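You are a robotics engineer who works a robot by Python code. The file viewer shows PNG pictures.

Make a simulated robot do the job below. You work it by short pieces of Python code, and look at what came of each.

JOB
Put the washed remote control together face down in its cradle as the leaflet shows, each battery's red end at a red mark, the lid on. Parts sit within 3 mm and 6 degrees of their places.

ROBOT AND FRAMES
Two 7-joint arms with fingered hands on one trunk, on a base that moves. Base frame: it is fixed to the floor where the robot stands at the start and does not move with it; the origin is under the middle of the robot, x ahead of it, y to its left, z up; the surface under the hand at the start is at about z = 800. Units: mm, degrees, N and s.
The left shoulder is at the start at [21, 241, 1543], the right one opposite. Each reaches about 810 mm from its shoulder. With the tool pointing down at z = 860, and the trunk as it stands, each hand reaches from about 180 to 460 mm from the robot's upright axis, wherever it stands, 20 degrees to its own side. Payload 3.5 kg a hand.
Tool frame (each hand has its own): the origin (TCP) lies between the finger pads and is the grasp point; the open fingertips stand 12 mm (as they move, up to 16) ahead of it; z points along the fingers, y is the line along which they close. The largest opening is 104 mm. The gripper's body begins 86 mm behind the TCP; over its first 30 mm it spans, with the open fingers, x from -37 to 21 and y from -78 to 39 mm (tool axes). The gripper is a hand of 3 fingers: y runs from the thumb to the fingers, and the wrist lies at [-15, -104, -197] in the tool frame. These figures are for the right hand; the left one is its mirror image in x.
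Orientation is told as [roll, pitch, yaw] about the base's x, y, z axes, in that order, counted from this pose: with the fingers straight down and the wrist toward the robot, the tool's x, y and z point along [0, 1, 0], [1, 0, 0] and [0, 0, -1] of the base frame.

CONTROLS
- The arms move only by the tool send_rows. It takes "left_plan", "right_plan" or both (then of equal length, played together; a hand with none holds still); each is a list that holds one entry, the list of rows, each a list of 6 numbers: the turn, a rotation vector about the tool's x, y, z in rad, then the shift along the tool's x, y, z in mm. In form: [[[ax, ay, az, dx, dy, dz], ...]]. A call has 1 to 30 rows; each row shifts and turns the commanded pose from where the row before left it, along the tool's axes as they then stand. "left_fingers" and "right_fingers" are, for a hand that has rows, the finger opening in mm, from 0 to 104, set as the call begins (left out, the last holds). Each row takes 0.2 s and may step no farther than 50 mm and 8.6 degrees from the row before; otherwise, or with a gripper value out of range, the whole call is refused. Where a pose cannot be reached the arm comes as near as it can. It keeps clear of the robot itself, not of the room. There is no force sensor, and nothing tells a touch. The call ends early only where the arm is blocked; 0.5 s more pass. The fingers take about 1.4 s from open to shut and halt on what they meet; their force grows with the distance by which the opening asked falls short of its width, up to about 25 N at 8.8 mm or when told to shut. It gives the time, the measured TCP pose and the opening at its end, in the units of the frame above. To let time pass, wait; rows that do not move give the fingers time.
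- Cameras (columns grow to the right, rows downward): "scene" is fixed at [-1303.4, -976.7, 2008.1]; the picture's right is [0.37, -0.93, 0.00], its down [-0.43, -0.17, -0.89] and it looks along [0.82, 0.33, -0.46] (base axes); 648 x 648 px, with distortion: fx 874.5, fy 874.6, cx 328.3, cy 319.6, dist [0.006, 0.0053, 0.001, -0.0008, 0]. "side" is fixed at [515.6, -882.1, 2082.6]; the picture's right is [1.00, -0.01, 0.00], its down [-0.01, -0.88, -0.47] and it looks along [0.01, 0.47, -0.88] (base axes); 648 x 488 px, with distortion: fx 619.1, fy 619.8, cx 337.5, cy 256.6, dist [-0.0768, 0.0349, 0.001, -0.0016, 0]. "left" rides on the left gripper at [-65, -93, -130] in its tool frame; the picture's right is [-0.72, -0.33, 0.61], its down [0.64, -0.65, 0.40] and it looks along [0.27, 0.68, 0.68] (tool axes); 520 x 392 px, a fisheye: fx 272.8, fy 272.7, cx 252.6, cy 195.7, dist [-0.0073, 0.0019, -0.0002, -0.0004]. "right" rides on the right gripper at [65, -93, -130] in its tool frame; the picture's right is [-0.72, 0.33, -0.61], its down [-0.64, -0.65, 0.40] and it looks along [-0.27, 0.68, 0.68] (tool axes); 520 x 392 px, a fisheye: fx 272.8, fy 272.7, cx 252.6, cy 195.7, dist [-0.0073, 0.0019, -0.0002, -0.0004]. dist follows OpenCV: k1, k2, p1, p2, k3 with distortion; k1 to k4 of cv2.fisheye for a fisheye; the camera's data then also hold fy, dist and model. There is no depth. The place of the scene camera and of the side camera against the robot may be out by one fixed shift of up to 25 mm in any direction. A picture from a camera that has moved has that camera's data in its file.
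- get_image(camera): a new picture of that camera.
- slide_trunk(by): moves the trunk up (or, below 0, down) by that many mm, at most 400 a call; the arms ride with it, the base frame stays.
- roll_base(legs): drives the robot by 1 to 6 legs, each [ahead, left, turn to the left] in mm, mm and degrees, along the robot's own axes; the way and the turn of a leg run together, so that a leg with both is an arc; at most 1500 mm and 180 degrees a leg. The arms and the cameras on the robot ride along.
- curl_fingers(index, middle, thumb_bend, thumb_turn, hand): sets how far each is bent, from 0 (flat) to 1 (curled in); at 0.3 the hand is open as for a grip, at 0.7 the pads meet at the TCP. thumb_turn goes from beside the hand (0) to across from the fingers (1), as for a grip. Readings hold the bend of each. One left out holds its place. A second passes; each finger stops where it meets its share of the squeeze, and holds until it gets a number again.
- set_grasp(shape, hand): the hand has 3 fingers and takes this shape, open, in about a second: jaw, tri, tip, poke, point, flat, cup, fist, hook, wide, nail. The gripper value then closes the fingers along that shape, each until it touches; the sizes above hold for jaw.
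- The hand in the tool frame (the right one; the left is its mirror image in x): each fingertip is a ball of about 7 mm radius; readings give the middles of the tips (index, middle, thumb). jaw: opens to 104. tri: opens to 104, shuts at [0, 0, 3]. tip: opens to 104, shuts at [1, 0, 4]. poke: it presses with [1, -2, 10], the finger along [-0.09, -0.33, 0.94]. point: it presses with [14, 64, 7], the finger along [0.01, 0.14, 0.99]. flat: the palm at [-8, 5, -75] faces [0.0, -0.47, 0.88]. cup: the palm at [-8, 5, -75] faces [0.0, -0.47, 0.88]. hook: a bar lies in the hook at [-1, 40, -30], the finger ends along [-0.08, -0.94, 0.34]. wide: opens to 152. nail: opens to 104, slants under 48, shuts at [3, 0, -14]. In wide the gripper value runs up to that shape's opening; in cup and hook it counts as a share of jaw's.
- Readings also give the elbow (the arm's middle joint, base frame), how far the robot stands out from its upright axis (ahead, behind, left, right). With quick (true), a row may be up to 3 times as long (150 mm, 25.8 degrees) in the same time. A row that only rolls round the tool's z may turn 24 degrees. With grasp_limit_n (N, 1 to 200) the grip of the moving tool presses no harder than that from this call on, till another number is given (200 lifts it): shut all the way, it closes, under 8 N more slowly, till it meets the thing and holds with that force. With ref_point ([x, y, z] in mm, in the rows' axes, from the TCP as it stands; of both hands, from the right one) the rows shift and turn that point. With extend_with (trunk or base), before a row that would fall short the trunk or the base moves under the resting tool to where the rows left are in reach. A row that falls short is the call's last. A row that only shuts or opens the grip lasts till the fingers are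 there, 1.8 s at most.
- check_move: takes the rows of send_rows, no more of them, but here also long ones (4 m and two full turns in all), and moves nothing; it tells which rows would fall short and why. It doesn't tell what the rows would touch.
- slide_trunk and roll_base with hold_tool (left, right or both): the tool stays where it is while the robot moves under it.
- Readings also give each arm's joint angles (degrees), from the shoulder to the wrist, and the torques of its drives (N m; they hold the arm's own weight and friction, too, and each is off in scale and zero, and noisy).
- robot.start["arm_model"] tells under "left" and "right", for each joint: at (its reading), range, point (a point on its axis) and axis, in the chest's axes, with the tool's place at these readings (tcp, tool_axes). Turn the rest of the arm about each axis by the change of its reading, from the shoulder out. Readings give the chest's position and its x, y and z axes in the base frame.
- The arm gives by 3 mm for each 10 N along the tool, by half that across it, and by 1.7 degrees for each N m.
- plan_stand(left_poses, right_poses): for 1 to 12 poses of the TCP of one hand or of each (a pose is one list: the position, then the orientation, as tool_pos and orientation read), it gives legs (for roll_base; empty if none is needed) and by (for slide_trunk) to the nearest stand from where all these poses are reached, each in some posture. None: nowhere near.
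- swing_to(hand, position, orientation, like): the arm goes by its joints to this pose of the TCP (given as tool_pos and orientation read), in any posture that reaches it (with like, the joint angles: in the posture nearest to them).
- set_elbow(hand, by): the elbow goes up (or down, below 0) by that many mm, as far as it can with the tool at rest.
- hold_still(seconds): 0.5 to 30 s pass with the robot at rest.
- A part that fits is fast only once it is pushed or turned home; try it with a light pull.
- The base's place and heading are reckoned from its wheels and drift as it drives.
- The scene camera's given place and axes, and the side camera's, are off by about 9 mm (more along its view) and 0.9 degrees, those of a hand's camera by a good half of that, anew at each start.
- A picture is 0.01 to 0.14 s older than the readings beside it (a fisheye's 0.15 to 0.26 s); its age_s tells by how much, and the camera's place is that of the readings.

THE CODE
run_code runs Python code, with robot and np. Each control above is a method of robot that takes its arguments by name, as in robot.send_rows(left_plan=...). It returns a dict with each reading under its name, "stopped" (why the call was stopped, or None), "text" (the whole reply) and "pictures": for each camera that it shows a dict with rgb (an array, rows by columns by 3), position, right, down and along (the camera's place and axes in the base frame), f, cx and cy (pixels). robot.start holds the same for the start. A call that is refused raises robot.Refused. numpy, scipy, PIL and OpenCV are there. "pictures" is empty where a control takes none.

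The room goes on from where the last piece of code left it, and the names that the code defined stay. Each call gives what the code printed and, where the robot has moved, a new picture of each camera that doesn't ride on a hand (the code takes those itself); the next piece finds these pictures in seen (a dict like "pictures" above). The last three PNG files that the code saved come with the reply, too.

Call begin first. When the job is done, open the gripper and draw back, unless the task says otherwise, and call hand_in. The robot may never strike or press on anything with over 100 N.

Request:
begin()

```text
The code runs in /workdir/runs/start0.
time: 0.0
left_tool_pos: [284.5, -9.7, 1088.3]
left_orientation: [0.0, -0.1, 0.0]
left_width: 103.6
left_shape: jaw
left_bend: [0.3, 0.3, 0.3, 0.97]
left_fingertips: [[-6.5, 58.1, 3.6], [11.6, 59.9, 4.0], [0.1, -59.3, 2.2]]
left_joint angles: [6.1, 8.1, -64.2, 109.4, -24.4, -88.2, 62.6]
left_joint torques: [4.03, -3.63, 1.1, 4.78, -0.51, 0.29, 0.0]
left_elbow: [66.0, 260.0, 1242.6]
right_tool_pos: [396.8, -371.1, 1129.8]
right_orientation: [0.0, 0.0, 0.0]
right_width: 103.4
right_shape: jaw
right_bend: [0.3, 0.3, 0.3, 0.97]
right_fingertips: [[6.2, 58.7, 3.2], [-11.3, 59.1, 4.2], [0.1, -58.5, 1.4]]
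right_joint angles: [8.2, 68.6, -37.1, 111.4, 30.0, -45.5, 49.8]
right_joint torques: [5.03, 12.11, 3.33, 1.52, -0.4, 0.36, 0.01]
right_elbow: [60.7, -517.1, 1421.1]
trunk travel left (down, up): [-637.0, 117.0]
robot x, y, heading: [0.6, 1.6, 0.1]
stands out: [472.0, 240.0, 324.0, 589.0]
chest position: [1.1, -0.4, 1542.4]
chest axes: [[1.0, 0.0, -0.0029], [0.0, 1.0, 0.0], [0.0029, 0.0, 1.0]]
at 0 s; pictures: scene, side
```

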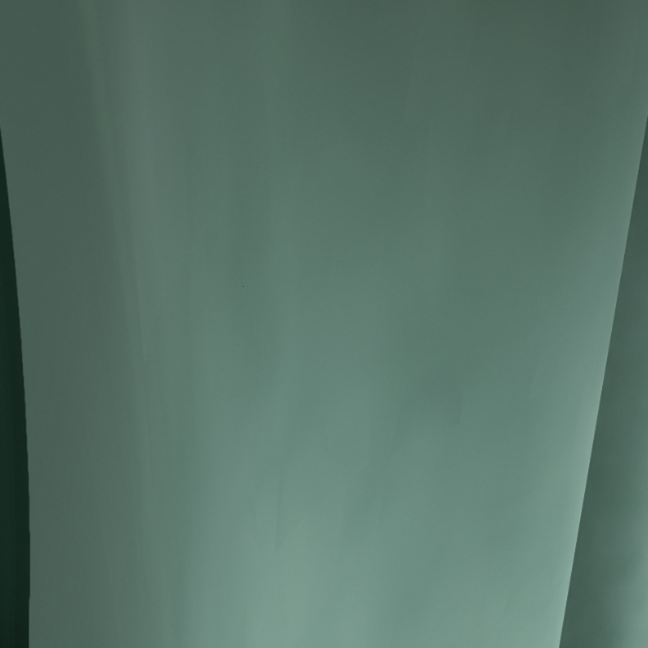

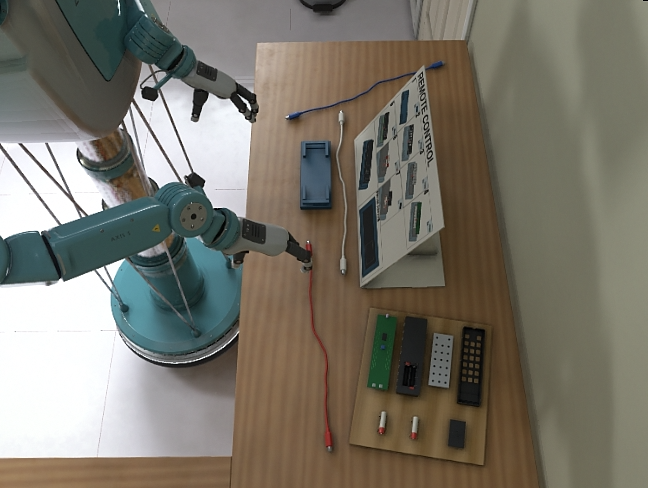

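```python
from PIL import Image
import cv2, json
print(robot.start.keys())
print(robot.start['arm_model'])
def save(pic,name,scale=1,crop=None):
    im=Image.fromarray(np.asarray(pic['rgb']).astype(np.uint8))
    if crop: im=im.crop(crop)
    if scale!=1: im=im.resize((int(im.width*scale),int(im.height*scale)),Image.LANCZOS)
    im.save(name)
s=robot.start['pictures']['side']
print({k:v for k,v in s.items() if k!='rgb'})
save(s,'side_big.png',3,(270,40,520,480))
r=robot.get_image(camera='left'); print(r['text']); L=r['pictures']['left']; save(L,'l.png',2)
r=robot.get_image(camera='right'); R=r['pictures']['right']; save(R,'r.png',2)
print({k:v for k,v in R.items() if k!='rgb'})
```

```text
dict_keys(['stopped', 'text', 'time', 'left_tool_pos', 'left_orientation', 'left_width', 'left_shape', 'left_bend', 'left_fingertips', 'left_joint angles', 'left_joint torques', 'left_elbow', 'right_tool_pos', 'right_orientation', 'right_width', 'right_shape', 'right_bend', 'right_fingertips', 'right_joint angles', 'right_joint torques', 'right_elbow', 'trunk travel left (down, up)', 'robot x, y, heading', 'stands out', 'chest position', 'chest axes', 'pictures', 'arm_model'])
{'left': {'at': [6.05, 8.11, -64.22, 109.43, -24.4, -88.16, 62.63], 'range': [[-66.0, 170.0], [-23.0, 147.0], [-147.0, 147.0], [2.0, 144.0], [-164.0, 164.0], [-115.0, 115.0], [-172.0, 172.0]], 'point': [[20.0, 173.5, 0.0], [20.0, 240.5, 0.0], [29.4, 253.3, -89.1], [64.3, 257.4, -299.2], [105.7, 173.7, -304.3], [178.8, 5.6, -256.6], [212.0, 5.6, -300.5]], 'axis': [[0.0, -1.0, 0.0], [0.9944, 0.0, 0.1055], [-0.1044, -0.141, 0.9845], [-0.889, -0.4306, -0.1559], [-0.3858, 0.8876, -0.2516], [-0.7077, -0.4597, -0.5366], [-0.6041, -0.0004, 0.7969]], 'slides': [False, False, False, False, False, False, False], 'tcp': [283.8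, -9.4, -453.6], 'tool_axes': [[-0.0001, 1.0, 0.0004], [1.0, 0.0001, 0.0028], [0.0028, 0.0004, -1.0]]}, 'right': {'at': [8.15, 68.57, -37.12, 111.38, 29.98, -45.49, 49.8], 'range': [[-66.0, 170.0], [-23.0, 147.0], [-147.0, 147.0], [2.0, 144.0], [-164.0, 164.0], [-115.0, 115.0], [-172.0, 172.0]], 'point': [[20.0, -173.5, 0.0], [20.0, -240.5, 0.0], [24.7, -324.7, -32.7], [60.6, -514.9, -121.8], [141.5, -489.0, -161.2], [291.1, -385.9, -214.3], [324.3, -385.9, -258.1]], 'axis': [[0.0, -1.0, 0.0], [-0.9899, 0.0, -0.1418], [0.0518, -0.9308, -0.3617], [0.4922, -0.2914, 0.8203], [0.7903, 0.5447, -0.2807], [0.6087, -0.6454, 0.4614], [0.6041, 0.0, -0.7969]], 'slides': [False, False, False, False, False, False, False], 'tcp': [396.1, -370.8, -411.3], 'tool_axes': [[0.0, 1.0, 0.0], [1.0, 0.0, 0.0028], [0.0028, 0.0, -1.0]]}}
{'position': array([ 515.6, -882.1, 2082.6]), 'right': array([ 0.9999, -0.0147,  0.    ]), 'down': array([-0.0129, -0.8812, -0.4726]), 'along': array([ 0.0069,  0.4726, -0.8813]), 'f': 619.1, 'cx': 337.5, 'cy': 256.6, 'fy': 619.8, 'dist': array([-0.0768,  0.0349,  0.001 , -0.0016,  0.    ]), 'model': 'radial', 'age_s': 0.016}
taken
{'position': array([ 301.9, -304.2, 1260.5]), 'right': array([ 0.3254, -0.719 ,  0.614 ]), 'down': array([-0.6542, -0.6402, -0.4028]), 'along': array([ 0.6827, -0.2706, -0.6787]), 'f': 272.8, 'cx': 252.6, 'cy': 195.7, 'fy': 272.7, 'dist': array([-0.0073,  0.0019, -0.0002, -0.0004]), 'model': 'fisheye', 'age_s': 0.208}
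at 0 s; pictures: side_big.png, l.png, r.png
```

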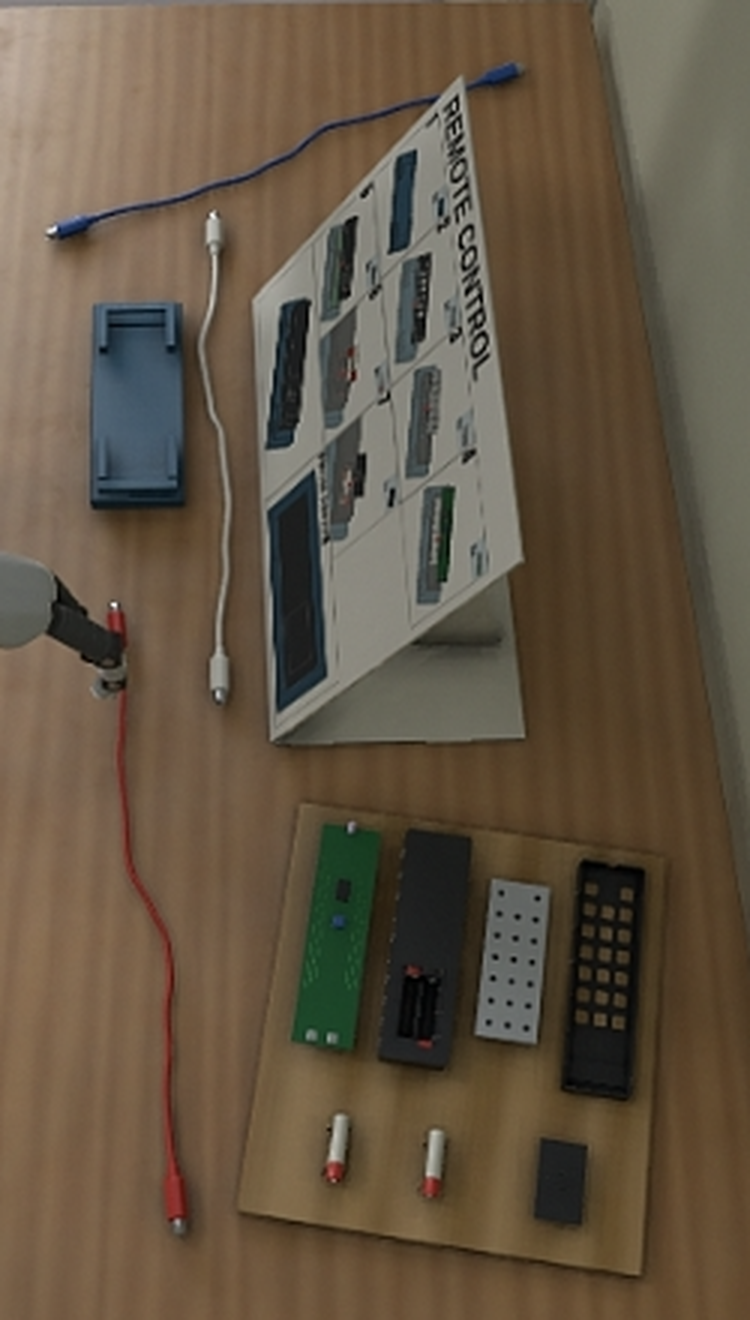

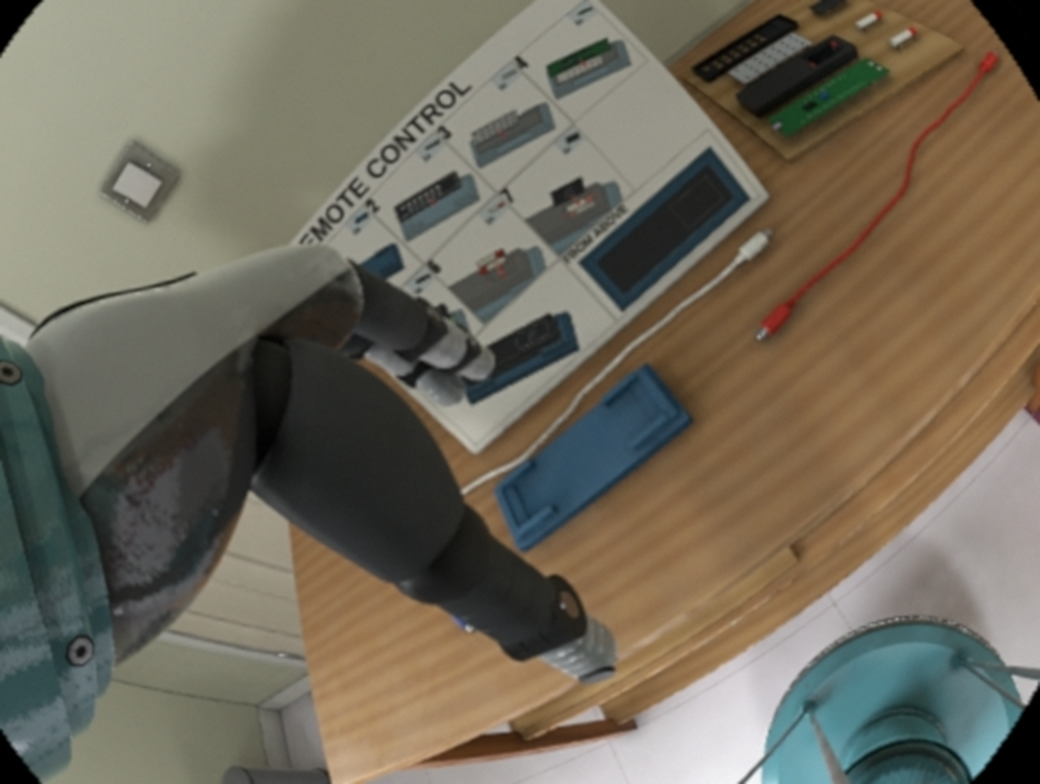

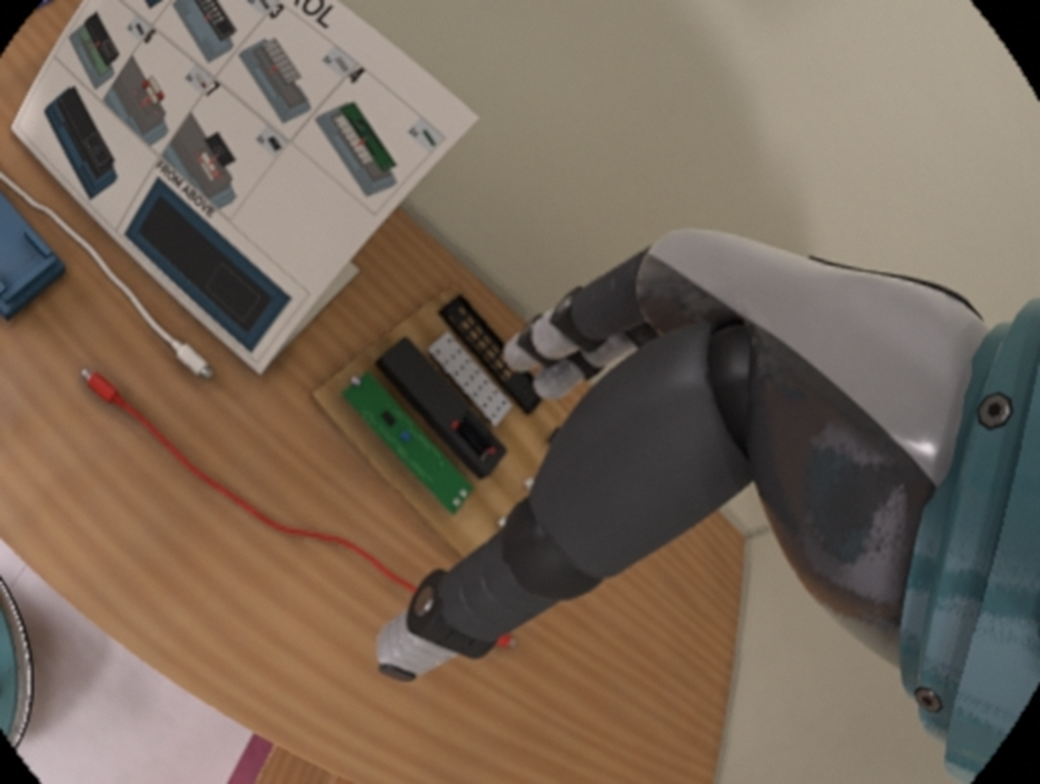

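```python
from scipy.spatial.transform import Rotation as Rot
import time
R0=np.array([[0,1,0],[1,0,0],[0,0,-1.]]).T
def ori2R(o): return Rot.from_euler('xyz',o,degrees=True).as_matrix()@R0
def R2ori(R): return Rot.from_matrix(R@R0.T).as_euler('xyz',degrees=True)
def camR(p): 
    M=np.array([p['right'],p['down'],p['along']],float)
    u,s,vt=np.linalg.svd(M); return u@vt
def proj(p,P):
    P=np.atleast_2d(np.asarray(P,float))
    c=(P-p['position'])@camR(p).T
    d=np.asarray(p['dist'],float)
    if p['model']=='fisheye':
        r=np.hypot(c[:,0],c[:,1]); th=np.arctan2(r,c[:,2])
        td=th*(1+d[0]*th**2+d[1]*th**4+d[2]*th**6+d[3]*th**8)
        k=td/np.maximum(r,1e-9)
        x=c[:,0]*k;y=c[:,1]*k
    else:
        x0=c[:,0]/c[:,2];y0=c[:,1]/c[:,2];r2=x0*x0+y0*y0
        k=1+d[0]*r2+d[1]*r2**2+d[4]*r2**3
        x=x0*k+2*d[2]*x0*y0+d[3]*(r2+2*x0*x0); y=y0*k+d[2]*(r2+2*y0*y0)+2*d[3]*x0*y0
    return np.stack([x*p['f']+p['cx'],y*p['fy']+p['cy']],1)
def ray(p,uv):
    uv=np.atleast_2d(np.asarray(uv,float)); d=np.asarray(p['dist'],float)
    x=(uv[:,0]-p['cx'])/p['f'];y=(uv[:,1]-p['cy'])/p['fy']
    if p['model']=='fisheye':
        td=np.hypot(x,y);th=td.copy()
        for i in range(20): th=td/(1+d[0]*th**2+d[1]*th**4+d[2]*th**6+d[3]*th**8)
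        k=np.sin(th)/np.maximum(td,1e-9)
        c=np.stack([x*k,y*k,np.cos(th)],1)
    else:
        K=np.array([[p['f'],0,p['cx']],[0,p['fy'],p['cy']],[0,0,1]])
        n=cv2.undistortPoints(uv.reshape(-1,1,2),K,d).reshape(-1,2)
        c=np.c_[n,np.ones(len(n))]; c/=np.linalg.norm(c,axis=1)[:,None]
    return c@camR(p)
def hit(p,uv,z):
    r=ray(p,uv); t=(z-p['position'][2])/r[:,2]
    return p['position']+r*t[:,None]
def plane_view(p,O,U,V,w,h,s):
    # pixel (i,j) -> O + U*i/s + V*j/s
    ii,jj=np.meshgrid(np.arange(int(w*s)),np.arange(int(h*s)))
    P=np.asarray(O,float)+ii.reshape(-1,1)/s*np.asarray(U,float)+jj.reshape(-1,1)/s*np.asarray(V,float)
    uv=proj(p,P).astype(np.float32).reshape(ii.shape+(2,))
    return cv2.remap(np.asarray(p['rgb']).astype(np.uint8),uv[...,0],uv[...,1],cv2.INTER_CUBIC)
def top(p,x0,x1,y0,y1,z,s,name=None,grid=20,gain=1.0,gamma=1.0):
    # picture: up = +x, left = +y
    im=plane_view(p,[x1,y1,z],[0,-1,0],[-1,0,0],y1-y0,x1-x0,s)
    im=np.clip(255*(im/255.*gain)**gamma,0,255).astype(np.uint8)
    im=np.ascontiguousarray(im)
    if grid:
        for x in range(int(np.ceil(x0/grid))*grid,int(x1)+1,grid):
            j=int(round((x1-x)*s)); cv2.line(im,(0,j),(8,j),(255,255,0),1); cv2.putText(im,str(x),(10,j+4),0,0.38,(255,255,0),1)
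        for y in range(int(np.ceil(y0/grid))*grid,int(y1)+1,grid):
            i=int(round((y1-y)*s)); cv2.line(im,(i,0),(i,8),(255,255,0),1); cv2.putText(im,str(y),(i-14,20),0,0.38,(255,255,0),1)
    if name: Image.fromarray(im).save(name)
    return im
S=robot.start['pictures']['side']
top(S,300,850,-650,300,800,1.2,'top.png',50)
top(R,300,850,-650,300,800,1.2,'topR.png',50)
top(L,300,850,-650,300,800,1.2,'topL.png',50)
```

```text
at 0 s; pictures: top.png, topR.png, topL.png
```

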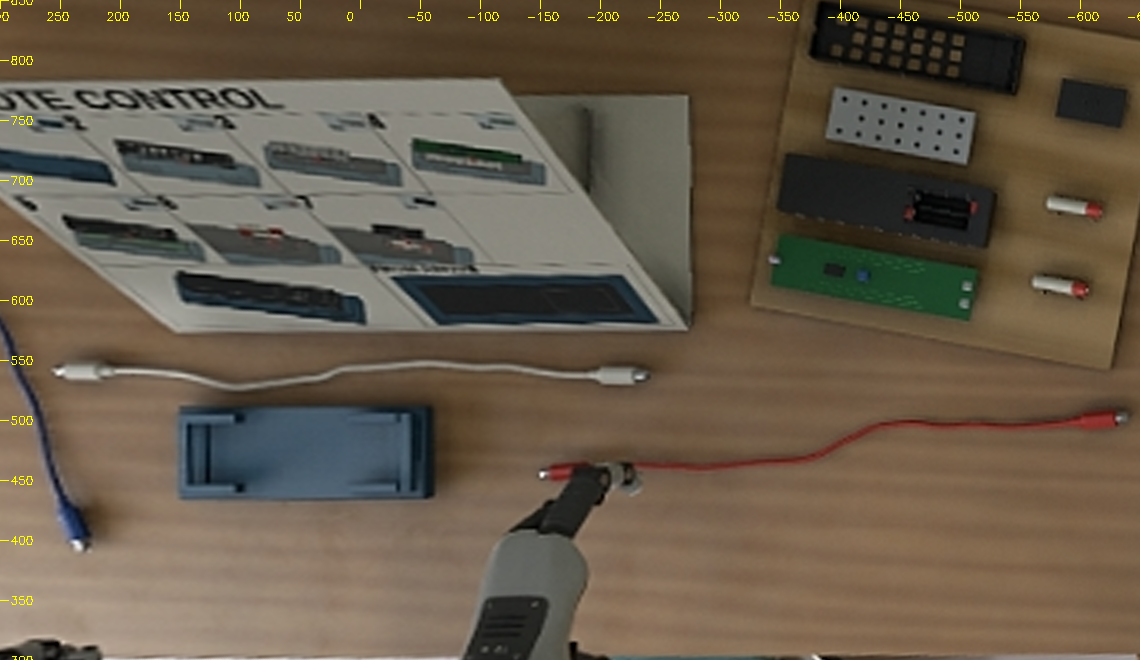

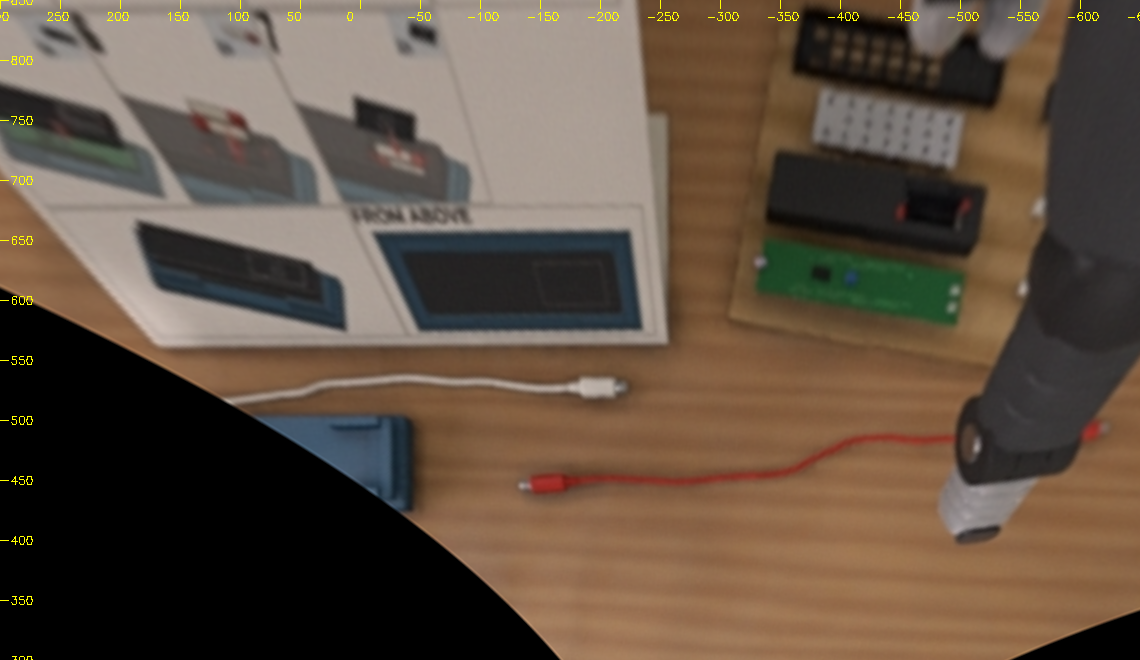

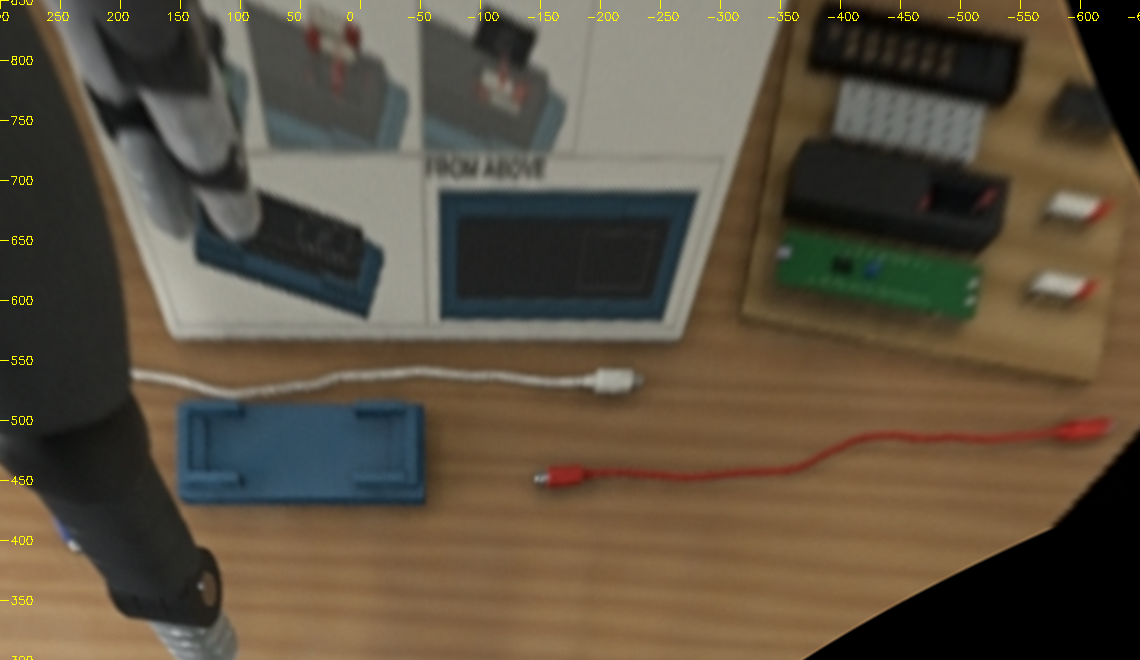

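```python
def tri(obs):
    A=np.zeros((3,3));b=np.zeros(3)
    for p,uv in obs:
        r=ray(p,uv)[0];M=np.eye(3)-np.outer(r,r);A+=M;b+=M@p['position']
    X=np.linalg.solve(A,b)
    return X,[np.round(proj(p,X)[0]-uv,1) for p,uv in obs]
print(tri([(S,(444,227)),(R,(238.5,59))]))
print(tri([(S,(360.5,287)),(R,(130,186.5)),(L,(384,97.5))]))
print(tri([(S,(354.5,140)),(R,(6.5,65)),(L,(238,226))]))
print(tri([(S,(371,308)),(R,(157,198)),(L,(395,78))]))
print(tri([(S,(387,316)),(R,(178,190.5)),(L,(389,62))]))
```

```text
(array([ 734.19052137, -257.93505262, 1048.83470284]), [array([ 0.5, -3.3]), array([0.9, 3.5])])
(array([ 574.65299618, -264.52646483,  790.29726648]), [array([-1.4, -1.9]), array([4.7, 1.8]), array([-1.2,  2.5])])
(array([570.76755128, 159.16070826, 795.76621261]), [array([-1.9, -1.2]), array([3.5, 0.4]), array([-0.6,  1.5])])
(array([ 595.42923992, -320.07578637,  791.26159913]), [array([-2. , -1.1]), array([4.7, 1.3]), array([-1.8,  2.5])])
(array([ 631.57596874, -344.31430996,  804.61191621]), [array([-1.1, -1.7]), array([4.3, 2.1]), array([-1.4,  2.3])])
at 0 s; pictures: none, as the robot has not moved
```

```python
st={'last':robot.start}
CMD={}
def upd(r):
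    st['last']=r; return r
def pose(h,r=None):
    r=r or st['last']
    return np.array(r[h+'_tool_pos'],float),ori2R(r[h+'_orientation'])
def mkrows(p0,Ra,p1,Rb,step=40,astep=7,n=None):
    rv=Rot.from_matrix(Ra.T@Rb).as_rotvec()
    if n is None:
        n=max(1,int(np.ceil(np.linalg.norm(p1-p0)/step)),int(np.ceil(np.degrees(np.linalg.norm(rv))/astep)))
    rows=[];Rc=Ra.copy();dR=Rot.from_rotvec(rv/n).as_matrix()
    for i in range(n):
        rows.append([*map(float,rv/n),*map(float,Rc.T@(p1-p0)/n)]);Rc=Rc@dR
    return rows
def brief(h='right',r=None):
    r=r or st['last']
    print(h,'t',r['time'],'pos',r[h+'_tool_pos'],'ori',r[h+'_orientation'],'w',r[h+'_width'],'stopped',r['stopped'])
def go(h,p=None,o=None,step=40,astep=7,fingers=None,frm='meas',pr=True,extra=0,**kw):
    p0,Ra=pose(h) if (frm=='meas' or h not in CMD) else CMD[h]
    p1=p0 if p is None else np.array(p,float)
    Rb=Ra if o is None else (ori2R(o) if np.ndim(o)==1 else o)
    rows=mkrows(p0,Ra,p1,Rb,step,astep)+[[0]*6]*extra
    for i in range(0,len(rows),30):
        a={h+'_plan':[rows[i:i+30]]}
        if fingers is not None and i==0:a[h+'_fingers']=fingers
        r=upd(robot.send_rows(**a,**kw))
        if r['stopped']: break
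    CMD[h]=(p1,Rb)
    if pr or r['stopped']: brief(h)
    return r
def chk(h,p,o):
    p0,Ra=pose(h); Rb=ori2R(o) if np.ndim(o)==1 else o
    rows=mkrows(p0,Ra,np.array(p,float),Rb,100,20)
    r=robot.check_move(**{h+'_plan':[rows]}); print(r['text']); return r
def snap(c):
    r=robot.get_image(camera=c); return r['pictures'][c]
LO=np.array([572,159,795.]);LU=np.array([0,-1,0.]);LV=np.array([162,0,254.]);LV/=np.linalg.norm(LV)
def leaf(p,u0,u1,v0,v1,s,name):
    im=plane_view(p,LO+LU*u0+LV*v1,LU,-LV,u1-u0,v1-v0,s); Image.fromarray(im).save(name)
chk('left',[470,60,1050],[0,-10,0])
r=go('left',[470,60,1050],[0,-10,0]); print(r['text'])
L1=snap('left'); save(L1,'l.png',2); leaf(L1,-10,430,-10,310,2.6,'leaf.png')
```

```text
every row is in reach
left fingertips at the last pose, as now bent (base frame): [[527.0, 54.0, 1057.0], [528.0, 71.0, 1056.0], [411.0, 60.0, 1037.0]]
left t 1.9 pos [471.0, 60.6, 1051.1] ori [0.2, -10.0, 0.0] w 103.6 stopped None
time: 1.9
left_tool_pos: [471.0, 60.6, 1051.1]
left_orientation: [0.2, -10.0, 0.0]
left_width: 103.6
left_shape: jaw
left_bend: [0.3, 0.3, 0.3, 0.97]
left_fingertips: [[-6.5, 58.1, 3.6], [11.6, 59.9, 4.0], [0.1, -59.3, 2.2]]
left_joint angles: [21.9, 11.5, -54.5, 82.2, -16.4, -59.4, 62.5]
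left_joint torques: [8.01, -1.44, 2.66, 4.8, -0.63, 0.34, 0.06]
left_elbow: [148.0, 279.2, 1269.0]
right_tool_pos: [396.4, -371.2, 1129.9]
right_orientation: [0.0, 0.0, 0.0]
right_width: 103.4
right_shape: jaw
right_bend: [0.3, 0.3, 0.3, 0.97]
right_fingertips: [[6.2, 58.7, 3.2], [-11.3, 59.1, 4.2], [0.1, -58.5, 1.4]]
right_joint angles: [8.1, 68.5, -37.1, 111.4, 30.0, -45.5, 49.8]
right_joint torques: [4.69, 11.89, 3.28, 1.24, -0.33, 0.4, 0.02]
right_elbow: [60.7, -517.1, 1421.1]
left joints allow a turn about the tool's z of: [60.0, -40.0]
trunk travel left (down, up): [-637.0, 117.0]
robot x, y, heading: [0.6, 1.6, 0.1]
stands out: [543.0, 240.0, 351.0, 589.0]
chest position: [0.2, -0.5, 1542.6]
chest axes: [[1.0, 0.0, -0.0025], [0.0, 1.0, 0.0001], [0.0025, -0.0001, 1.0]]
at 2 s; pictures: scene, side, l.png, leaf.png
```

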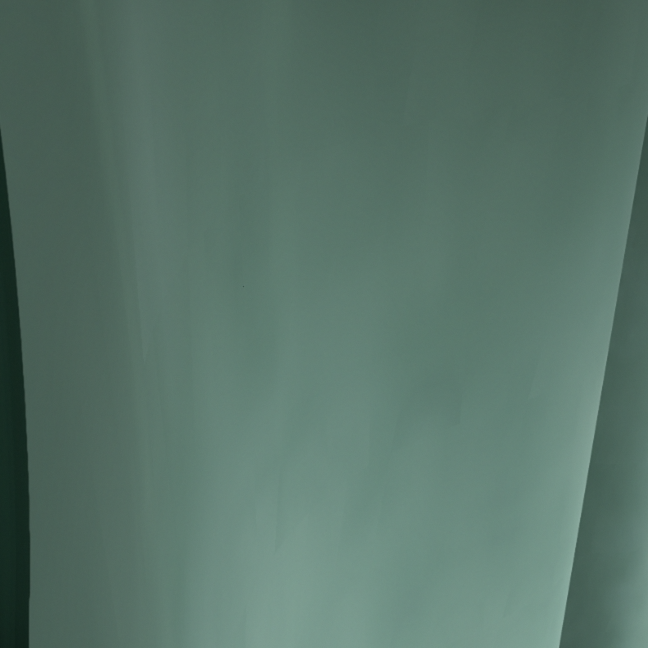

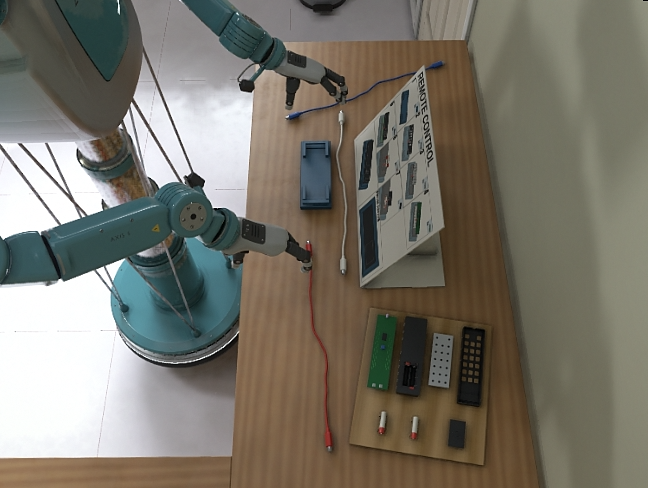

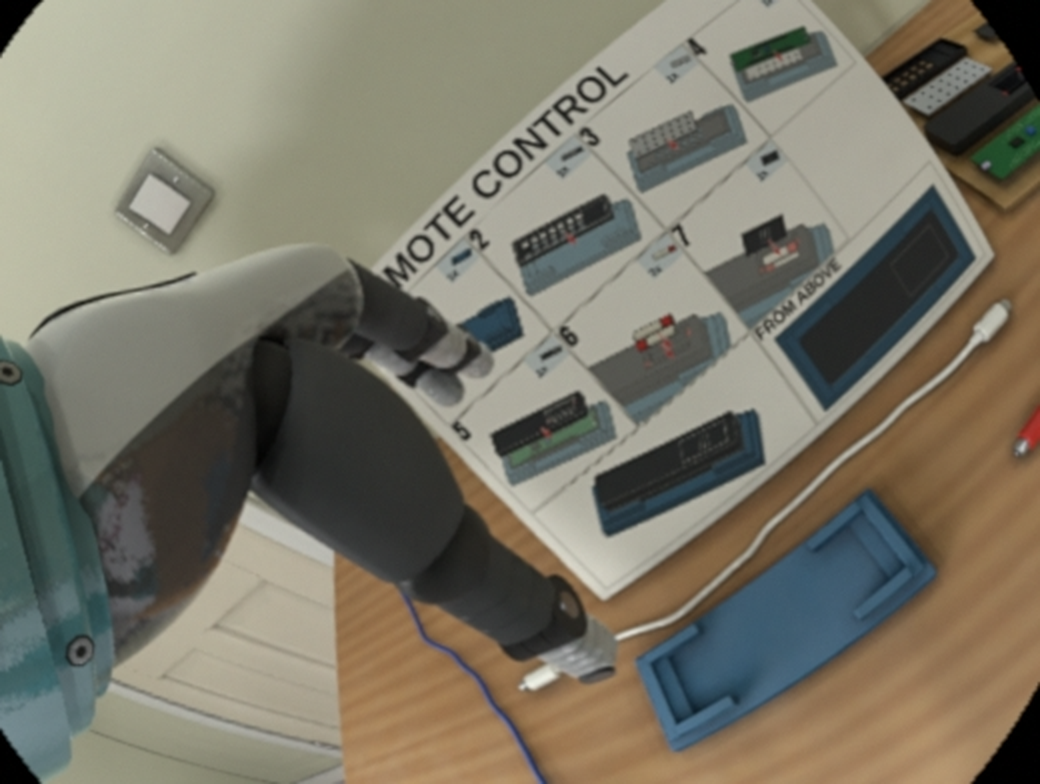

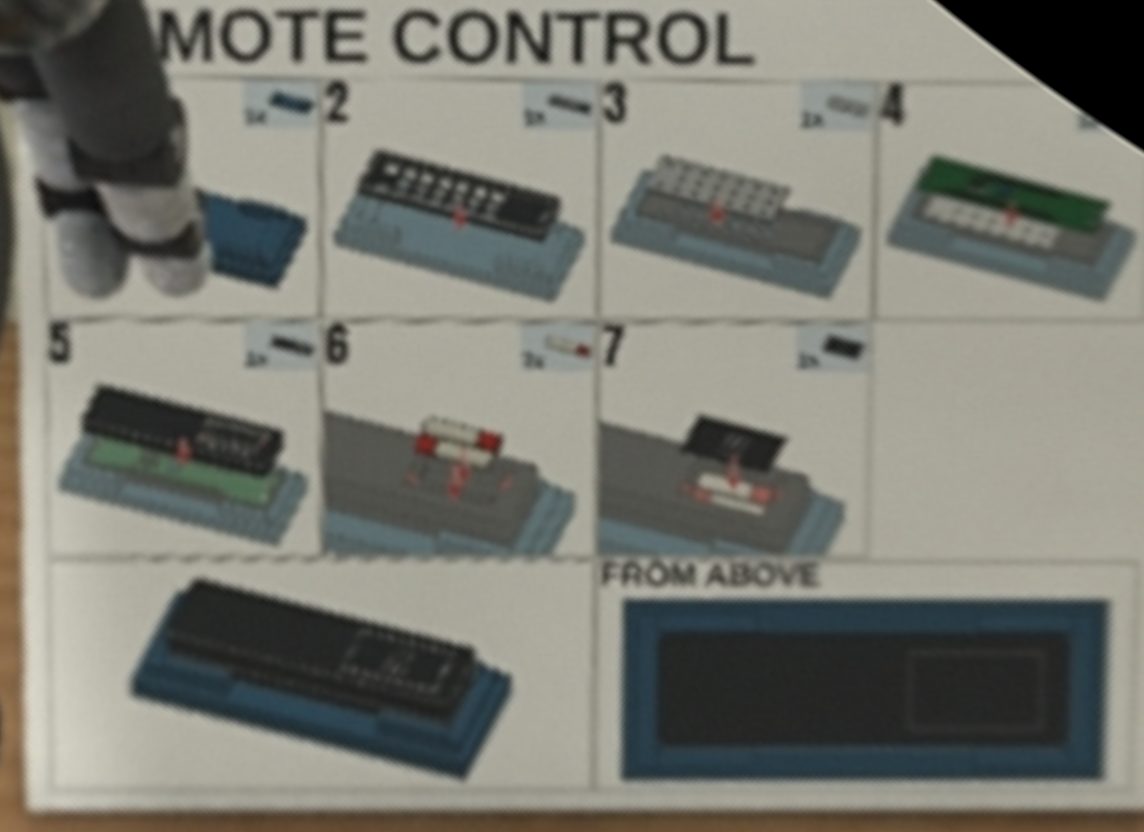

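```python
Ln=np.array([-LV[2],0,LV[0]])
def ldist(P): return (np.atleast_2d(P)-LO)@Ln
r=upd(robot.set_grasp(shape='fist',hand='left'))
go('right',[400,-380,1200],[0,0,0])
go('left',[450,60,1150],[0,-10,0])
r=upd(robot.slide_trunk(by=-150)); print(r['text'])
chk('left',[590,60,980],[0,0,0])
```

```text
right t 4.3 pos [396.8, -378.9, 1201.1] ori [0.0, 0.0, 0.0] w 103.4 stopped None
left t 5.5 pos [448.1, 58.8, 1149.0] ori [-0.3, -9.9, -0.2] w 0.2 stopped None
time: 7.8
left_tool_pos: [448.5, 61.1, 999.8]
left_orientation: [-0.3, -9.8, -0.2]
left_width: 0.2
left_shape: fist
left_bend: [1.0, 1.0, 0.86, 0.85]
left_fingertips: [[-5.2, -5.2, -58.1], [9.5, -7.5, -58.0], [-20.0, 17.6, -20.1]]
left_joint angles: [8.6, 0.6, -33.4, 106.9, -20.9, -73.0, 33.7]
left_joint torques: [6.18, -3.37, 0.61, 4.64, -0.41, 0.66, 0.07]
left_elbow: [91.0, 226.9, 1096.3]
right_tool_pos: [399.5, -379.1, 1049.9]
right_orientation: [0.0, 0.0, 0.0]
right_width: 103.4
right_shape: jaw
right_bend: [0.3, 0.3, 0.3, 0.97]
right_fingertips: [[6.2, 58.7, 3.2], [-11.3, 59.1, 4.2], [0.1, -58.5, 1.4]]
right_joint angles: [5.5, 77.4, -26.2, 120.4, 40.1, -50.2, 48.7]
right_joint torques: [4.79, 12.46, 3.54, 0.79, -0.44, 0.43, -0.03]
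right_elbow: [60.7, -531.4, 1315.2]
trunk travel left (down, up): [-487.0, 267.0]
robot x, y, heading: [0.6, 1.6, 0.1]
stands out: [476.0, 240.0, 304.0, 603.0]
chest position: [9.7, -0.4, 1391.9]
chest axes: [[0.9997, 0.0, -0.0261], [0.0, 1.0, 0.0], [0.0261, 0.0, 0.9997]]
every row is in reach
left fingertips at the last pose, as now bent (base frame): [[585.0, 54.0, 1037.0], [582.0, 69.0, 1037.0], [608.0, 39.0, 999.0]]
at 8 s; pictures: scene, side
```

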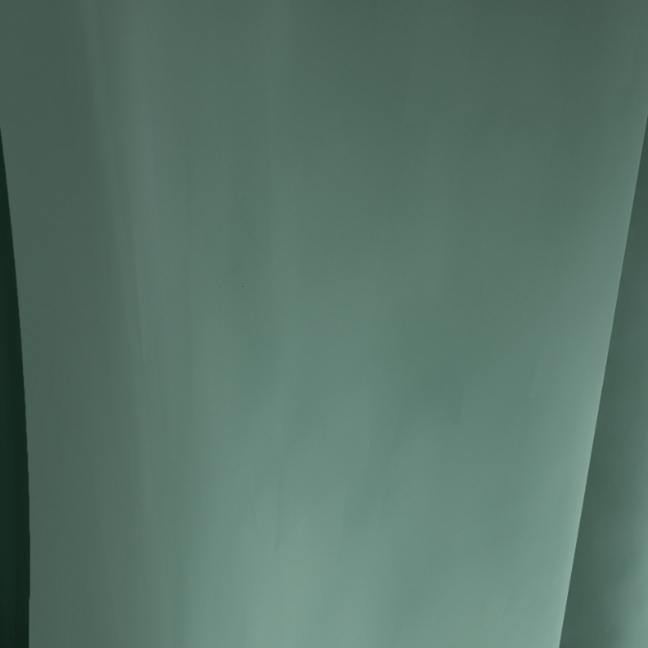

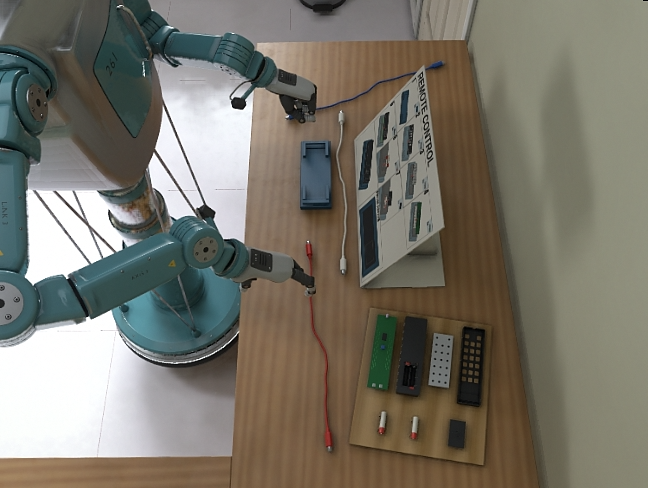

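```python
go('left',[578,50,930],[0,0,0],step=30)
L2=snap('left'); save(L2,'l.png',2); leaf(L2,100,430,-10,300,3.5,'leaf.png')
go('left',[610,20,985],[0,0,0],step=30)
L3=snap('left');  leaf(L3,100,430,90,300,3.5,'leaf2.png')
```

```text
left t 9.3 pos [581.1, 50.9, 930.2] ori [0.0, 0.0, 0.1] w 0.2 stopped None
left t 10.4 pos [606.8, 19.8, 984.9] ori [0.0, -0.1, 0.1] w 0.2 stopped None
at 10 s; pictures: scene, side, l.png, leaf.png, leaf2.png
```

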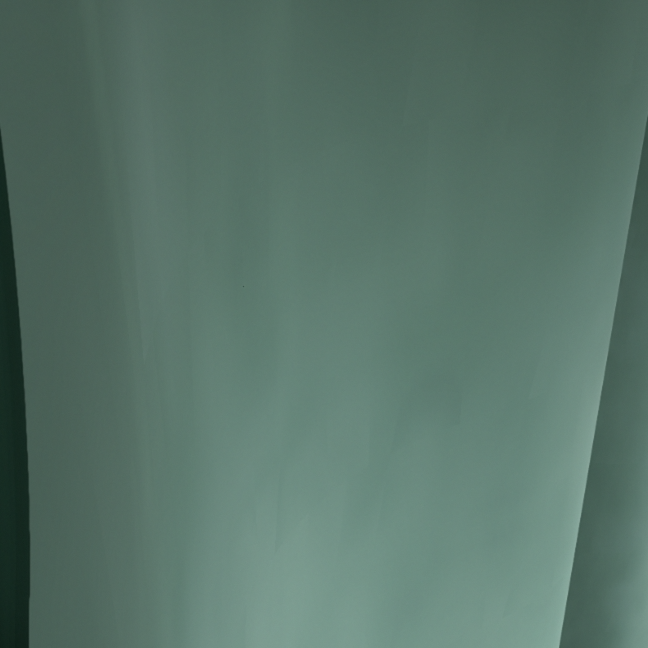

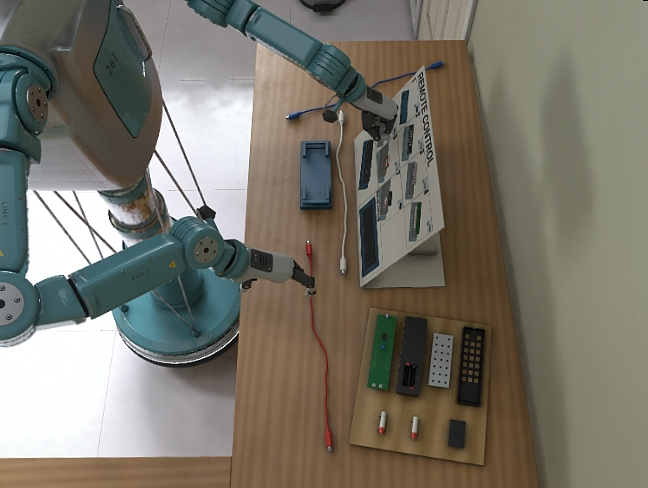

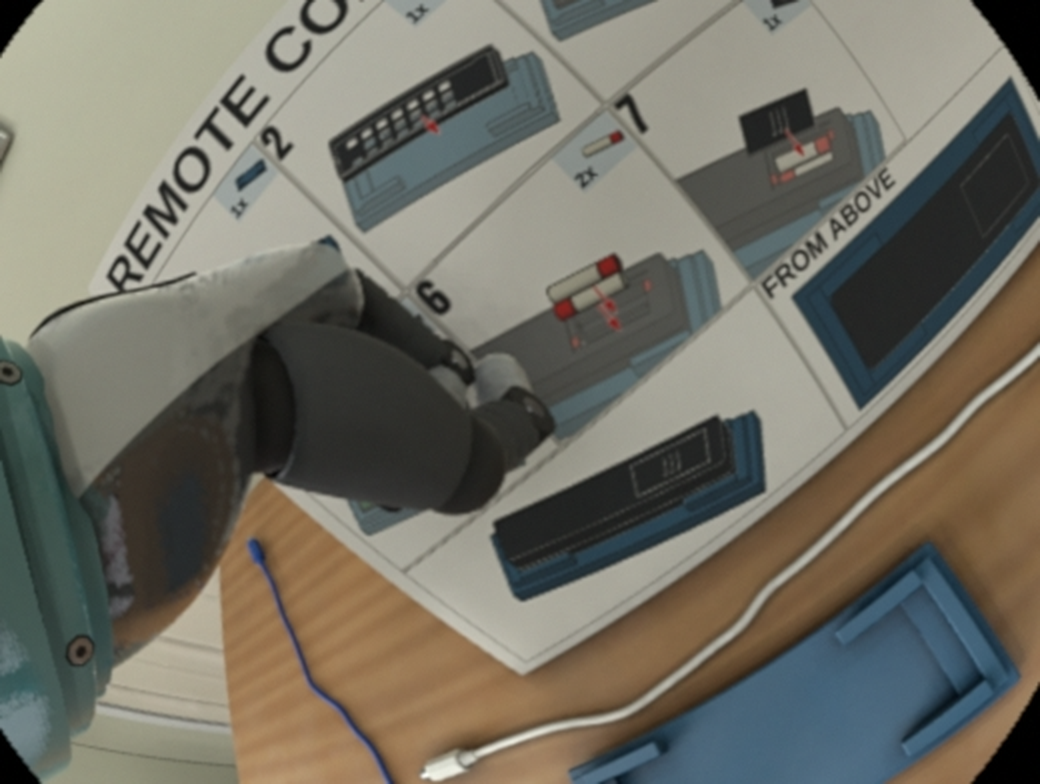

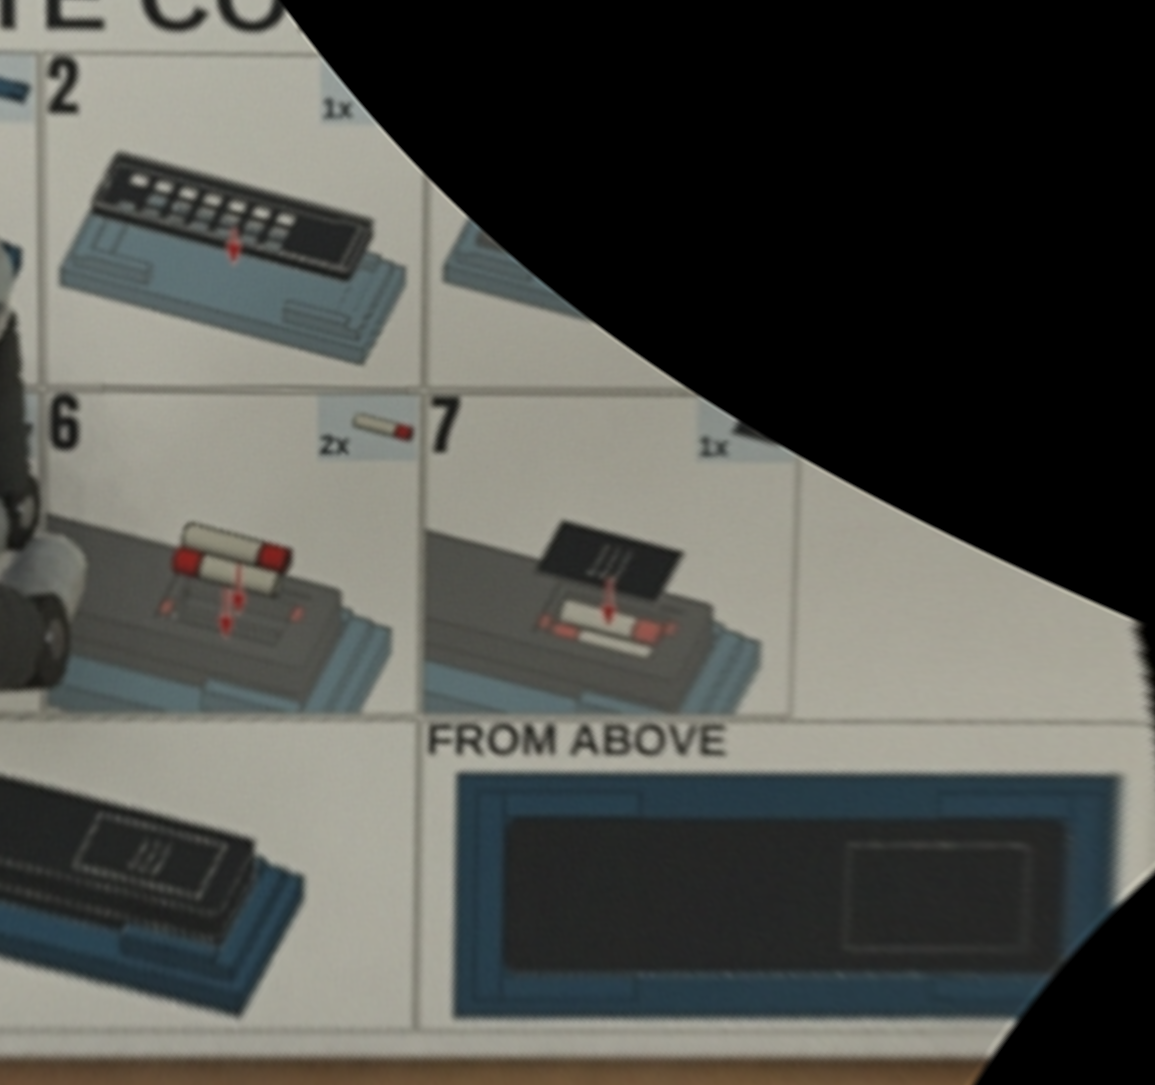

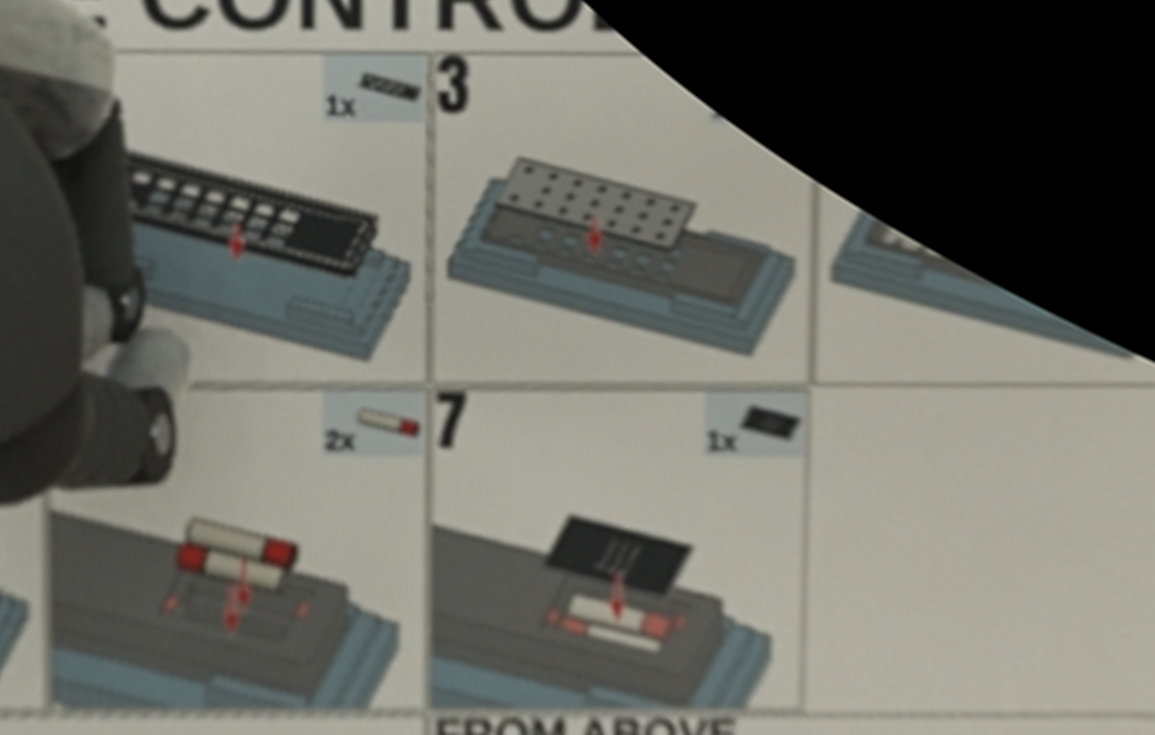

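```python
go('left',[520,120,1040],[0,0,0])
go('left',[400,280,1100],[0,0,0])
for poses in ([[810,-455,810,0,0,-8],[472,48,830,0,0,0]],[[810,-455,810,0,0,-8],[760,-600,810,0,0,-8],[600,-420,810,0,0,-8]],[[472,48,830,0,0,0]],[[810,-455,810,0,0,-8],[760,-600,810,0,0,-8],[472,48,830,0,0,0],[472,0,900,0,0,0]]):
    r=robot.plan_stand(right_poses=poses); print(r['text'])
```

```text
left t 11.7 pos [518.3, 117.1, 1039.4] ori [-0.2, -0.2, 0.1] w 0.2 stopped None
left t 13.3 pos [399.8, 279.9, 1101.1] ori [0.2, 0.2, 0.1] w 0.2 stopped None
legs: [[75.0, -150.0, 0.0], [0.0, 0.0, 30.0]]
by: -300.0
legs: [[75.0, -225.0, 0.0], [0.0, 0.0, 15.0]]
by: -300.0
legs: []
by: -200.0
legs: [[75.0, -150.0, 0.0], [0.0, 0.0, 30.0]]
by: -300.0
at 13 s; pictures: scene, side
```

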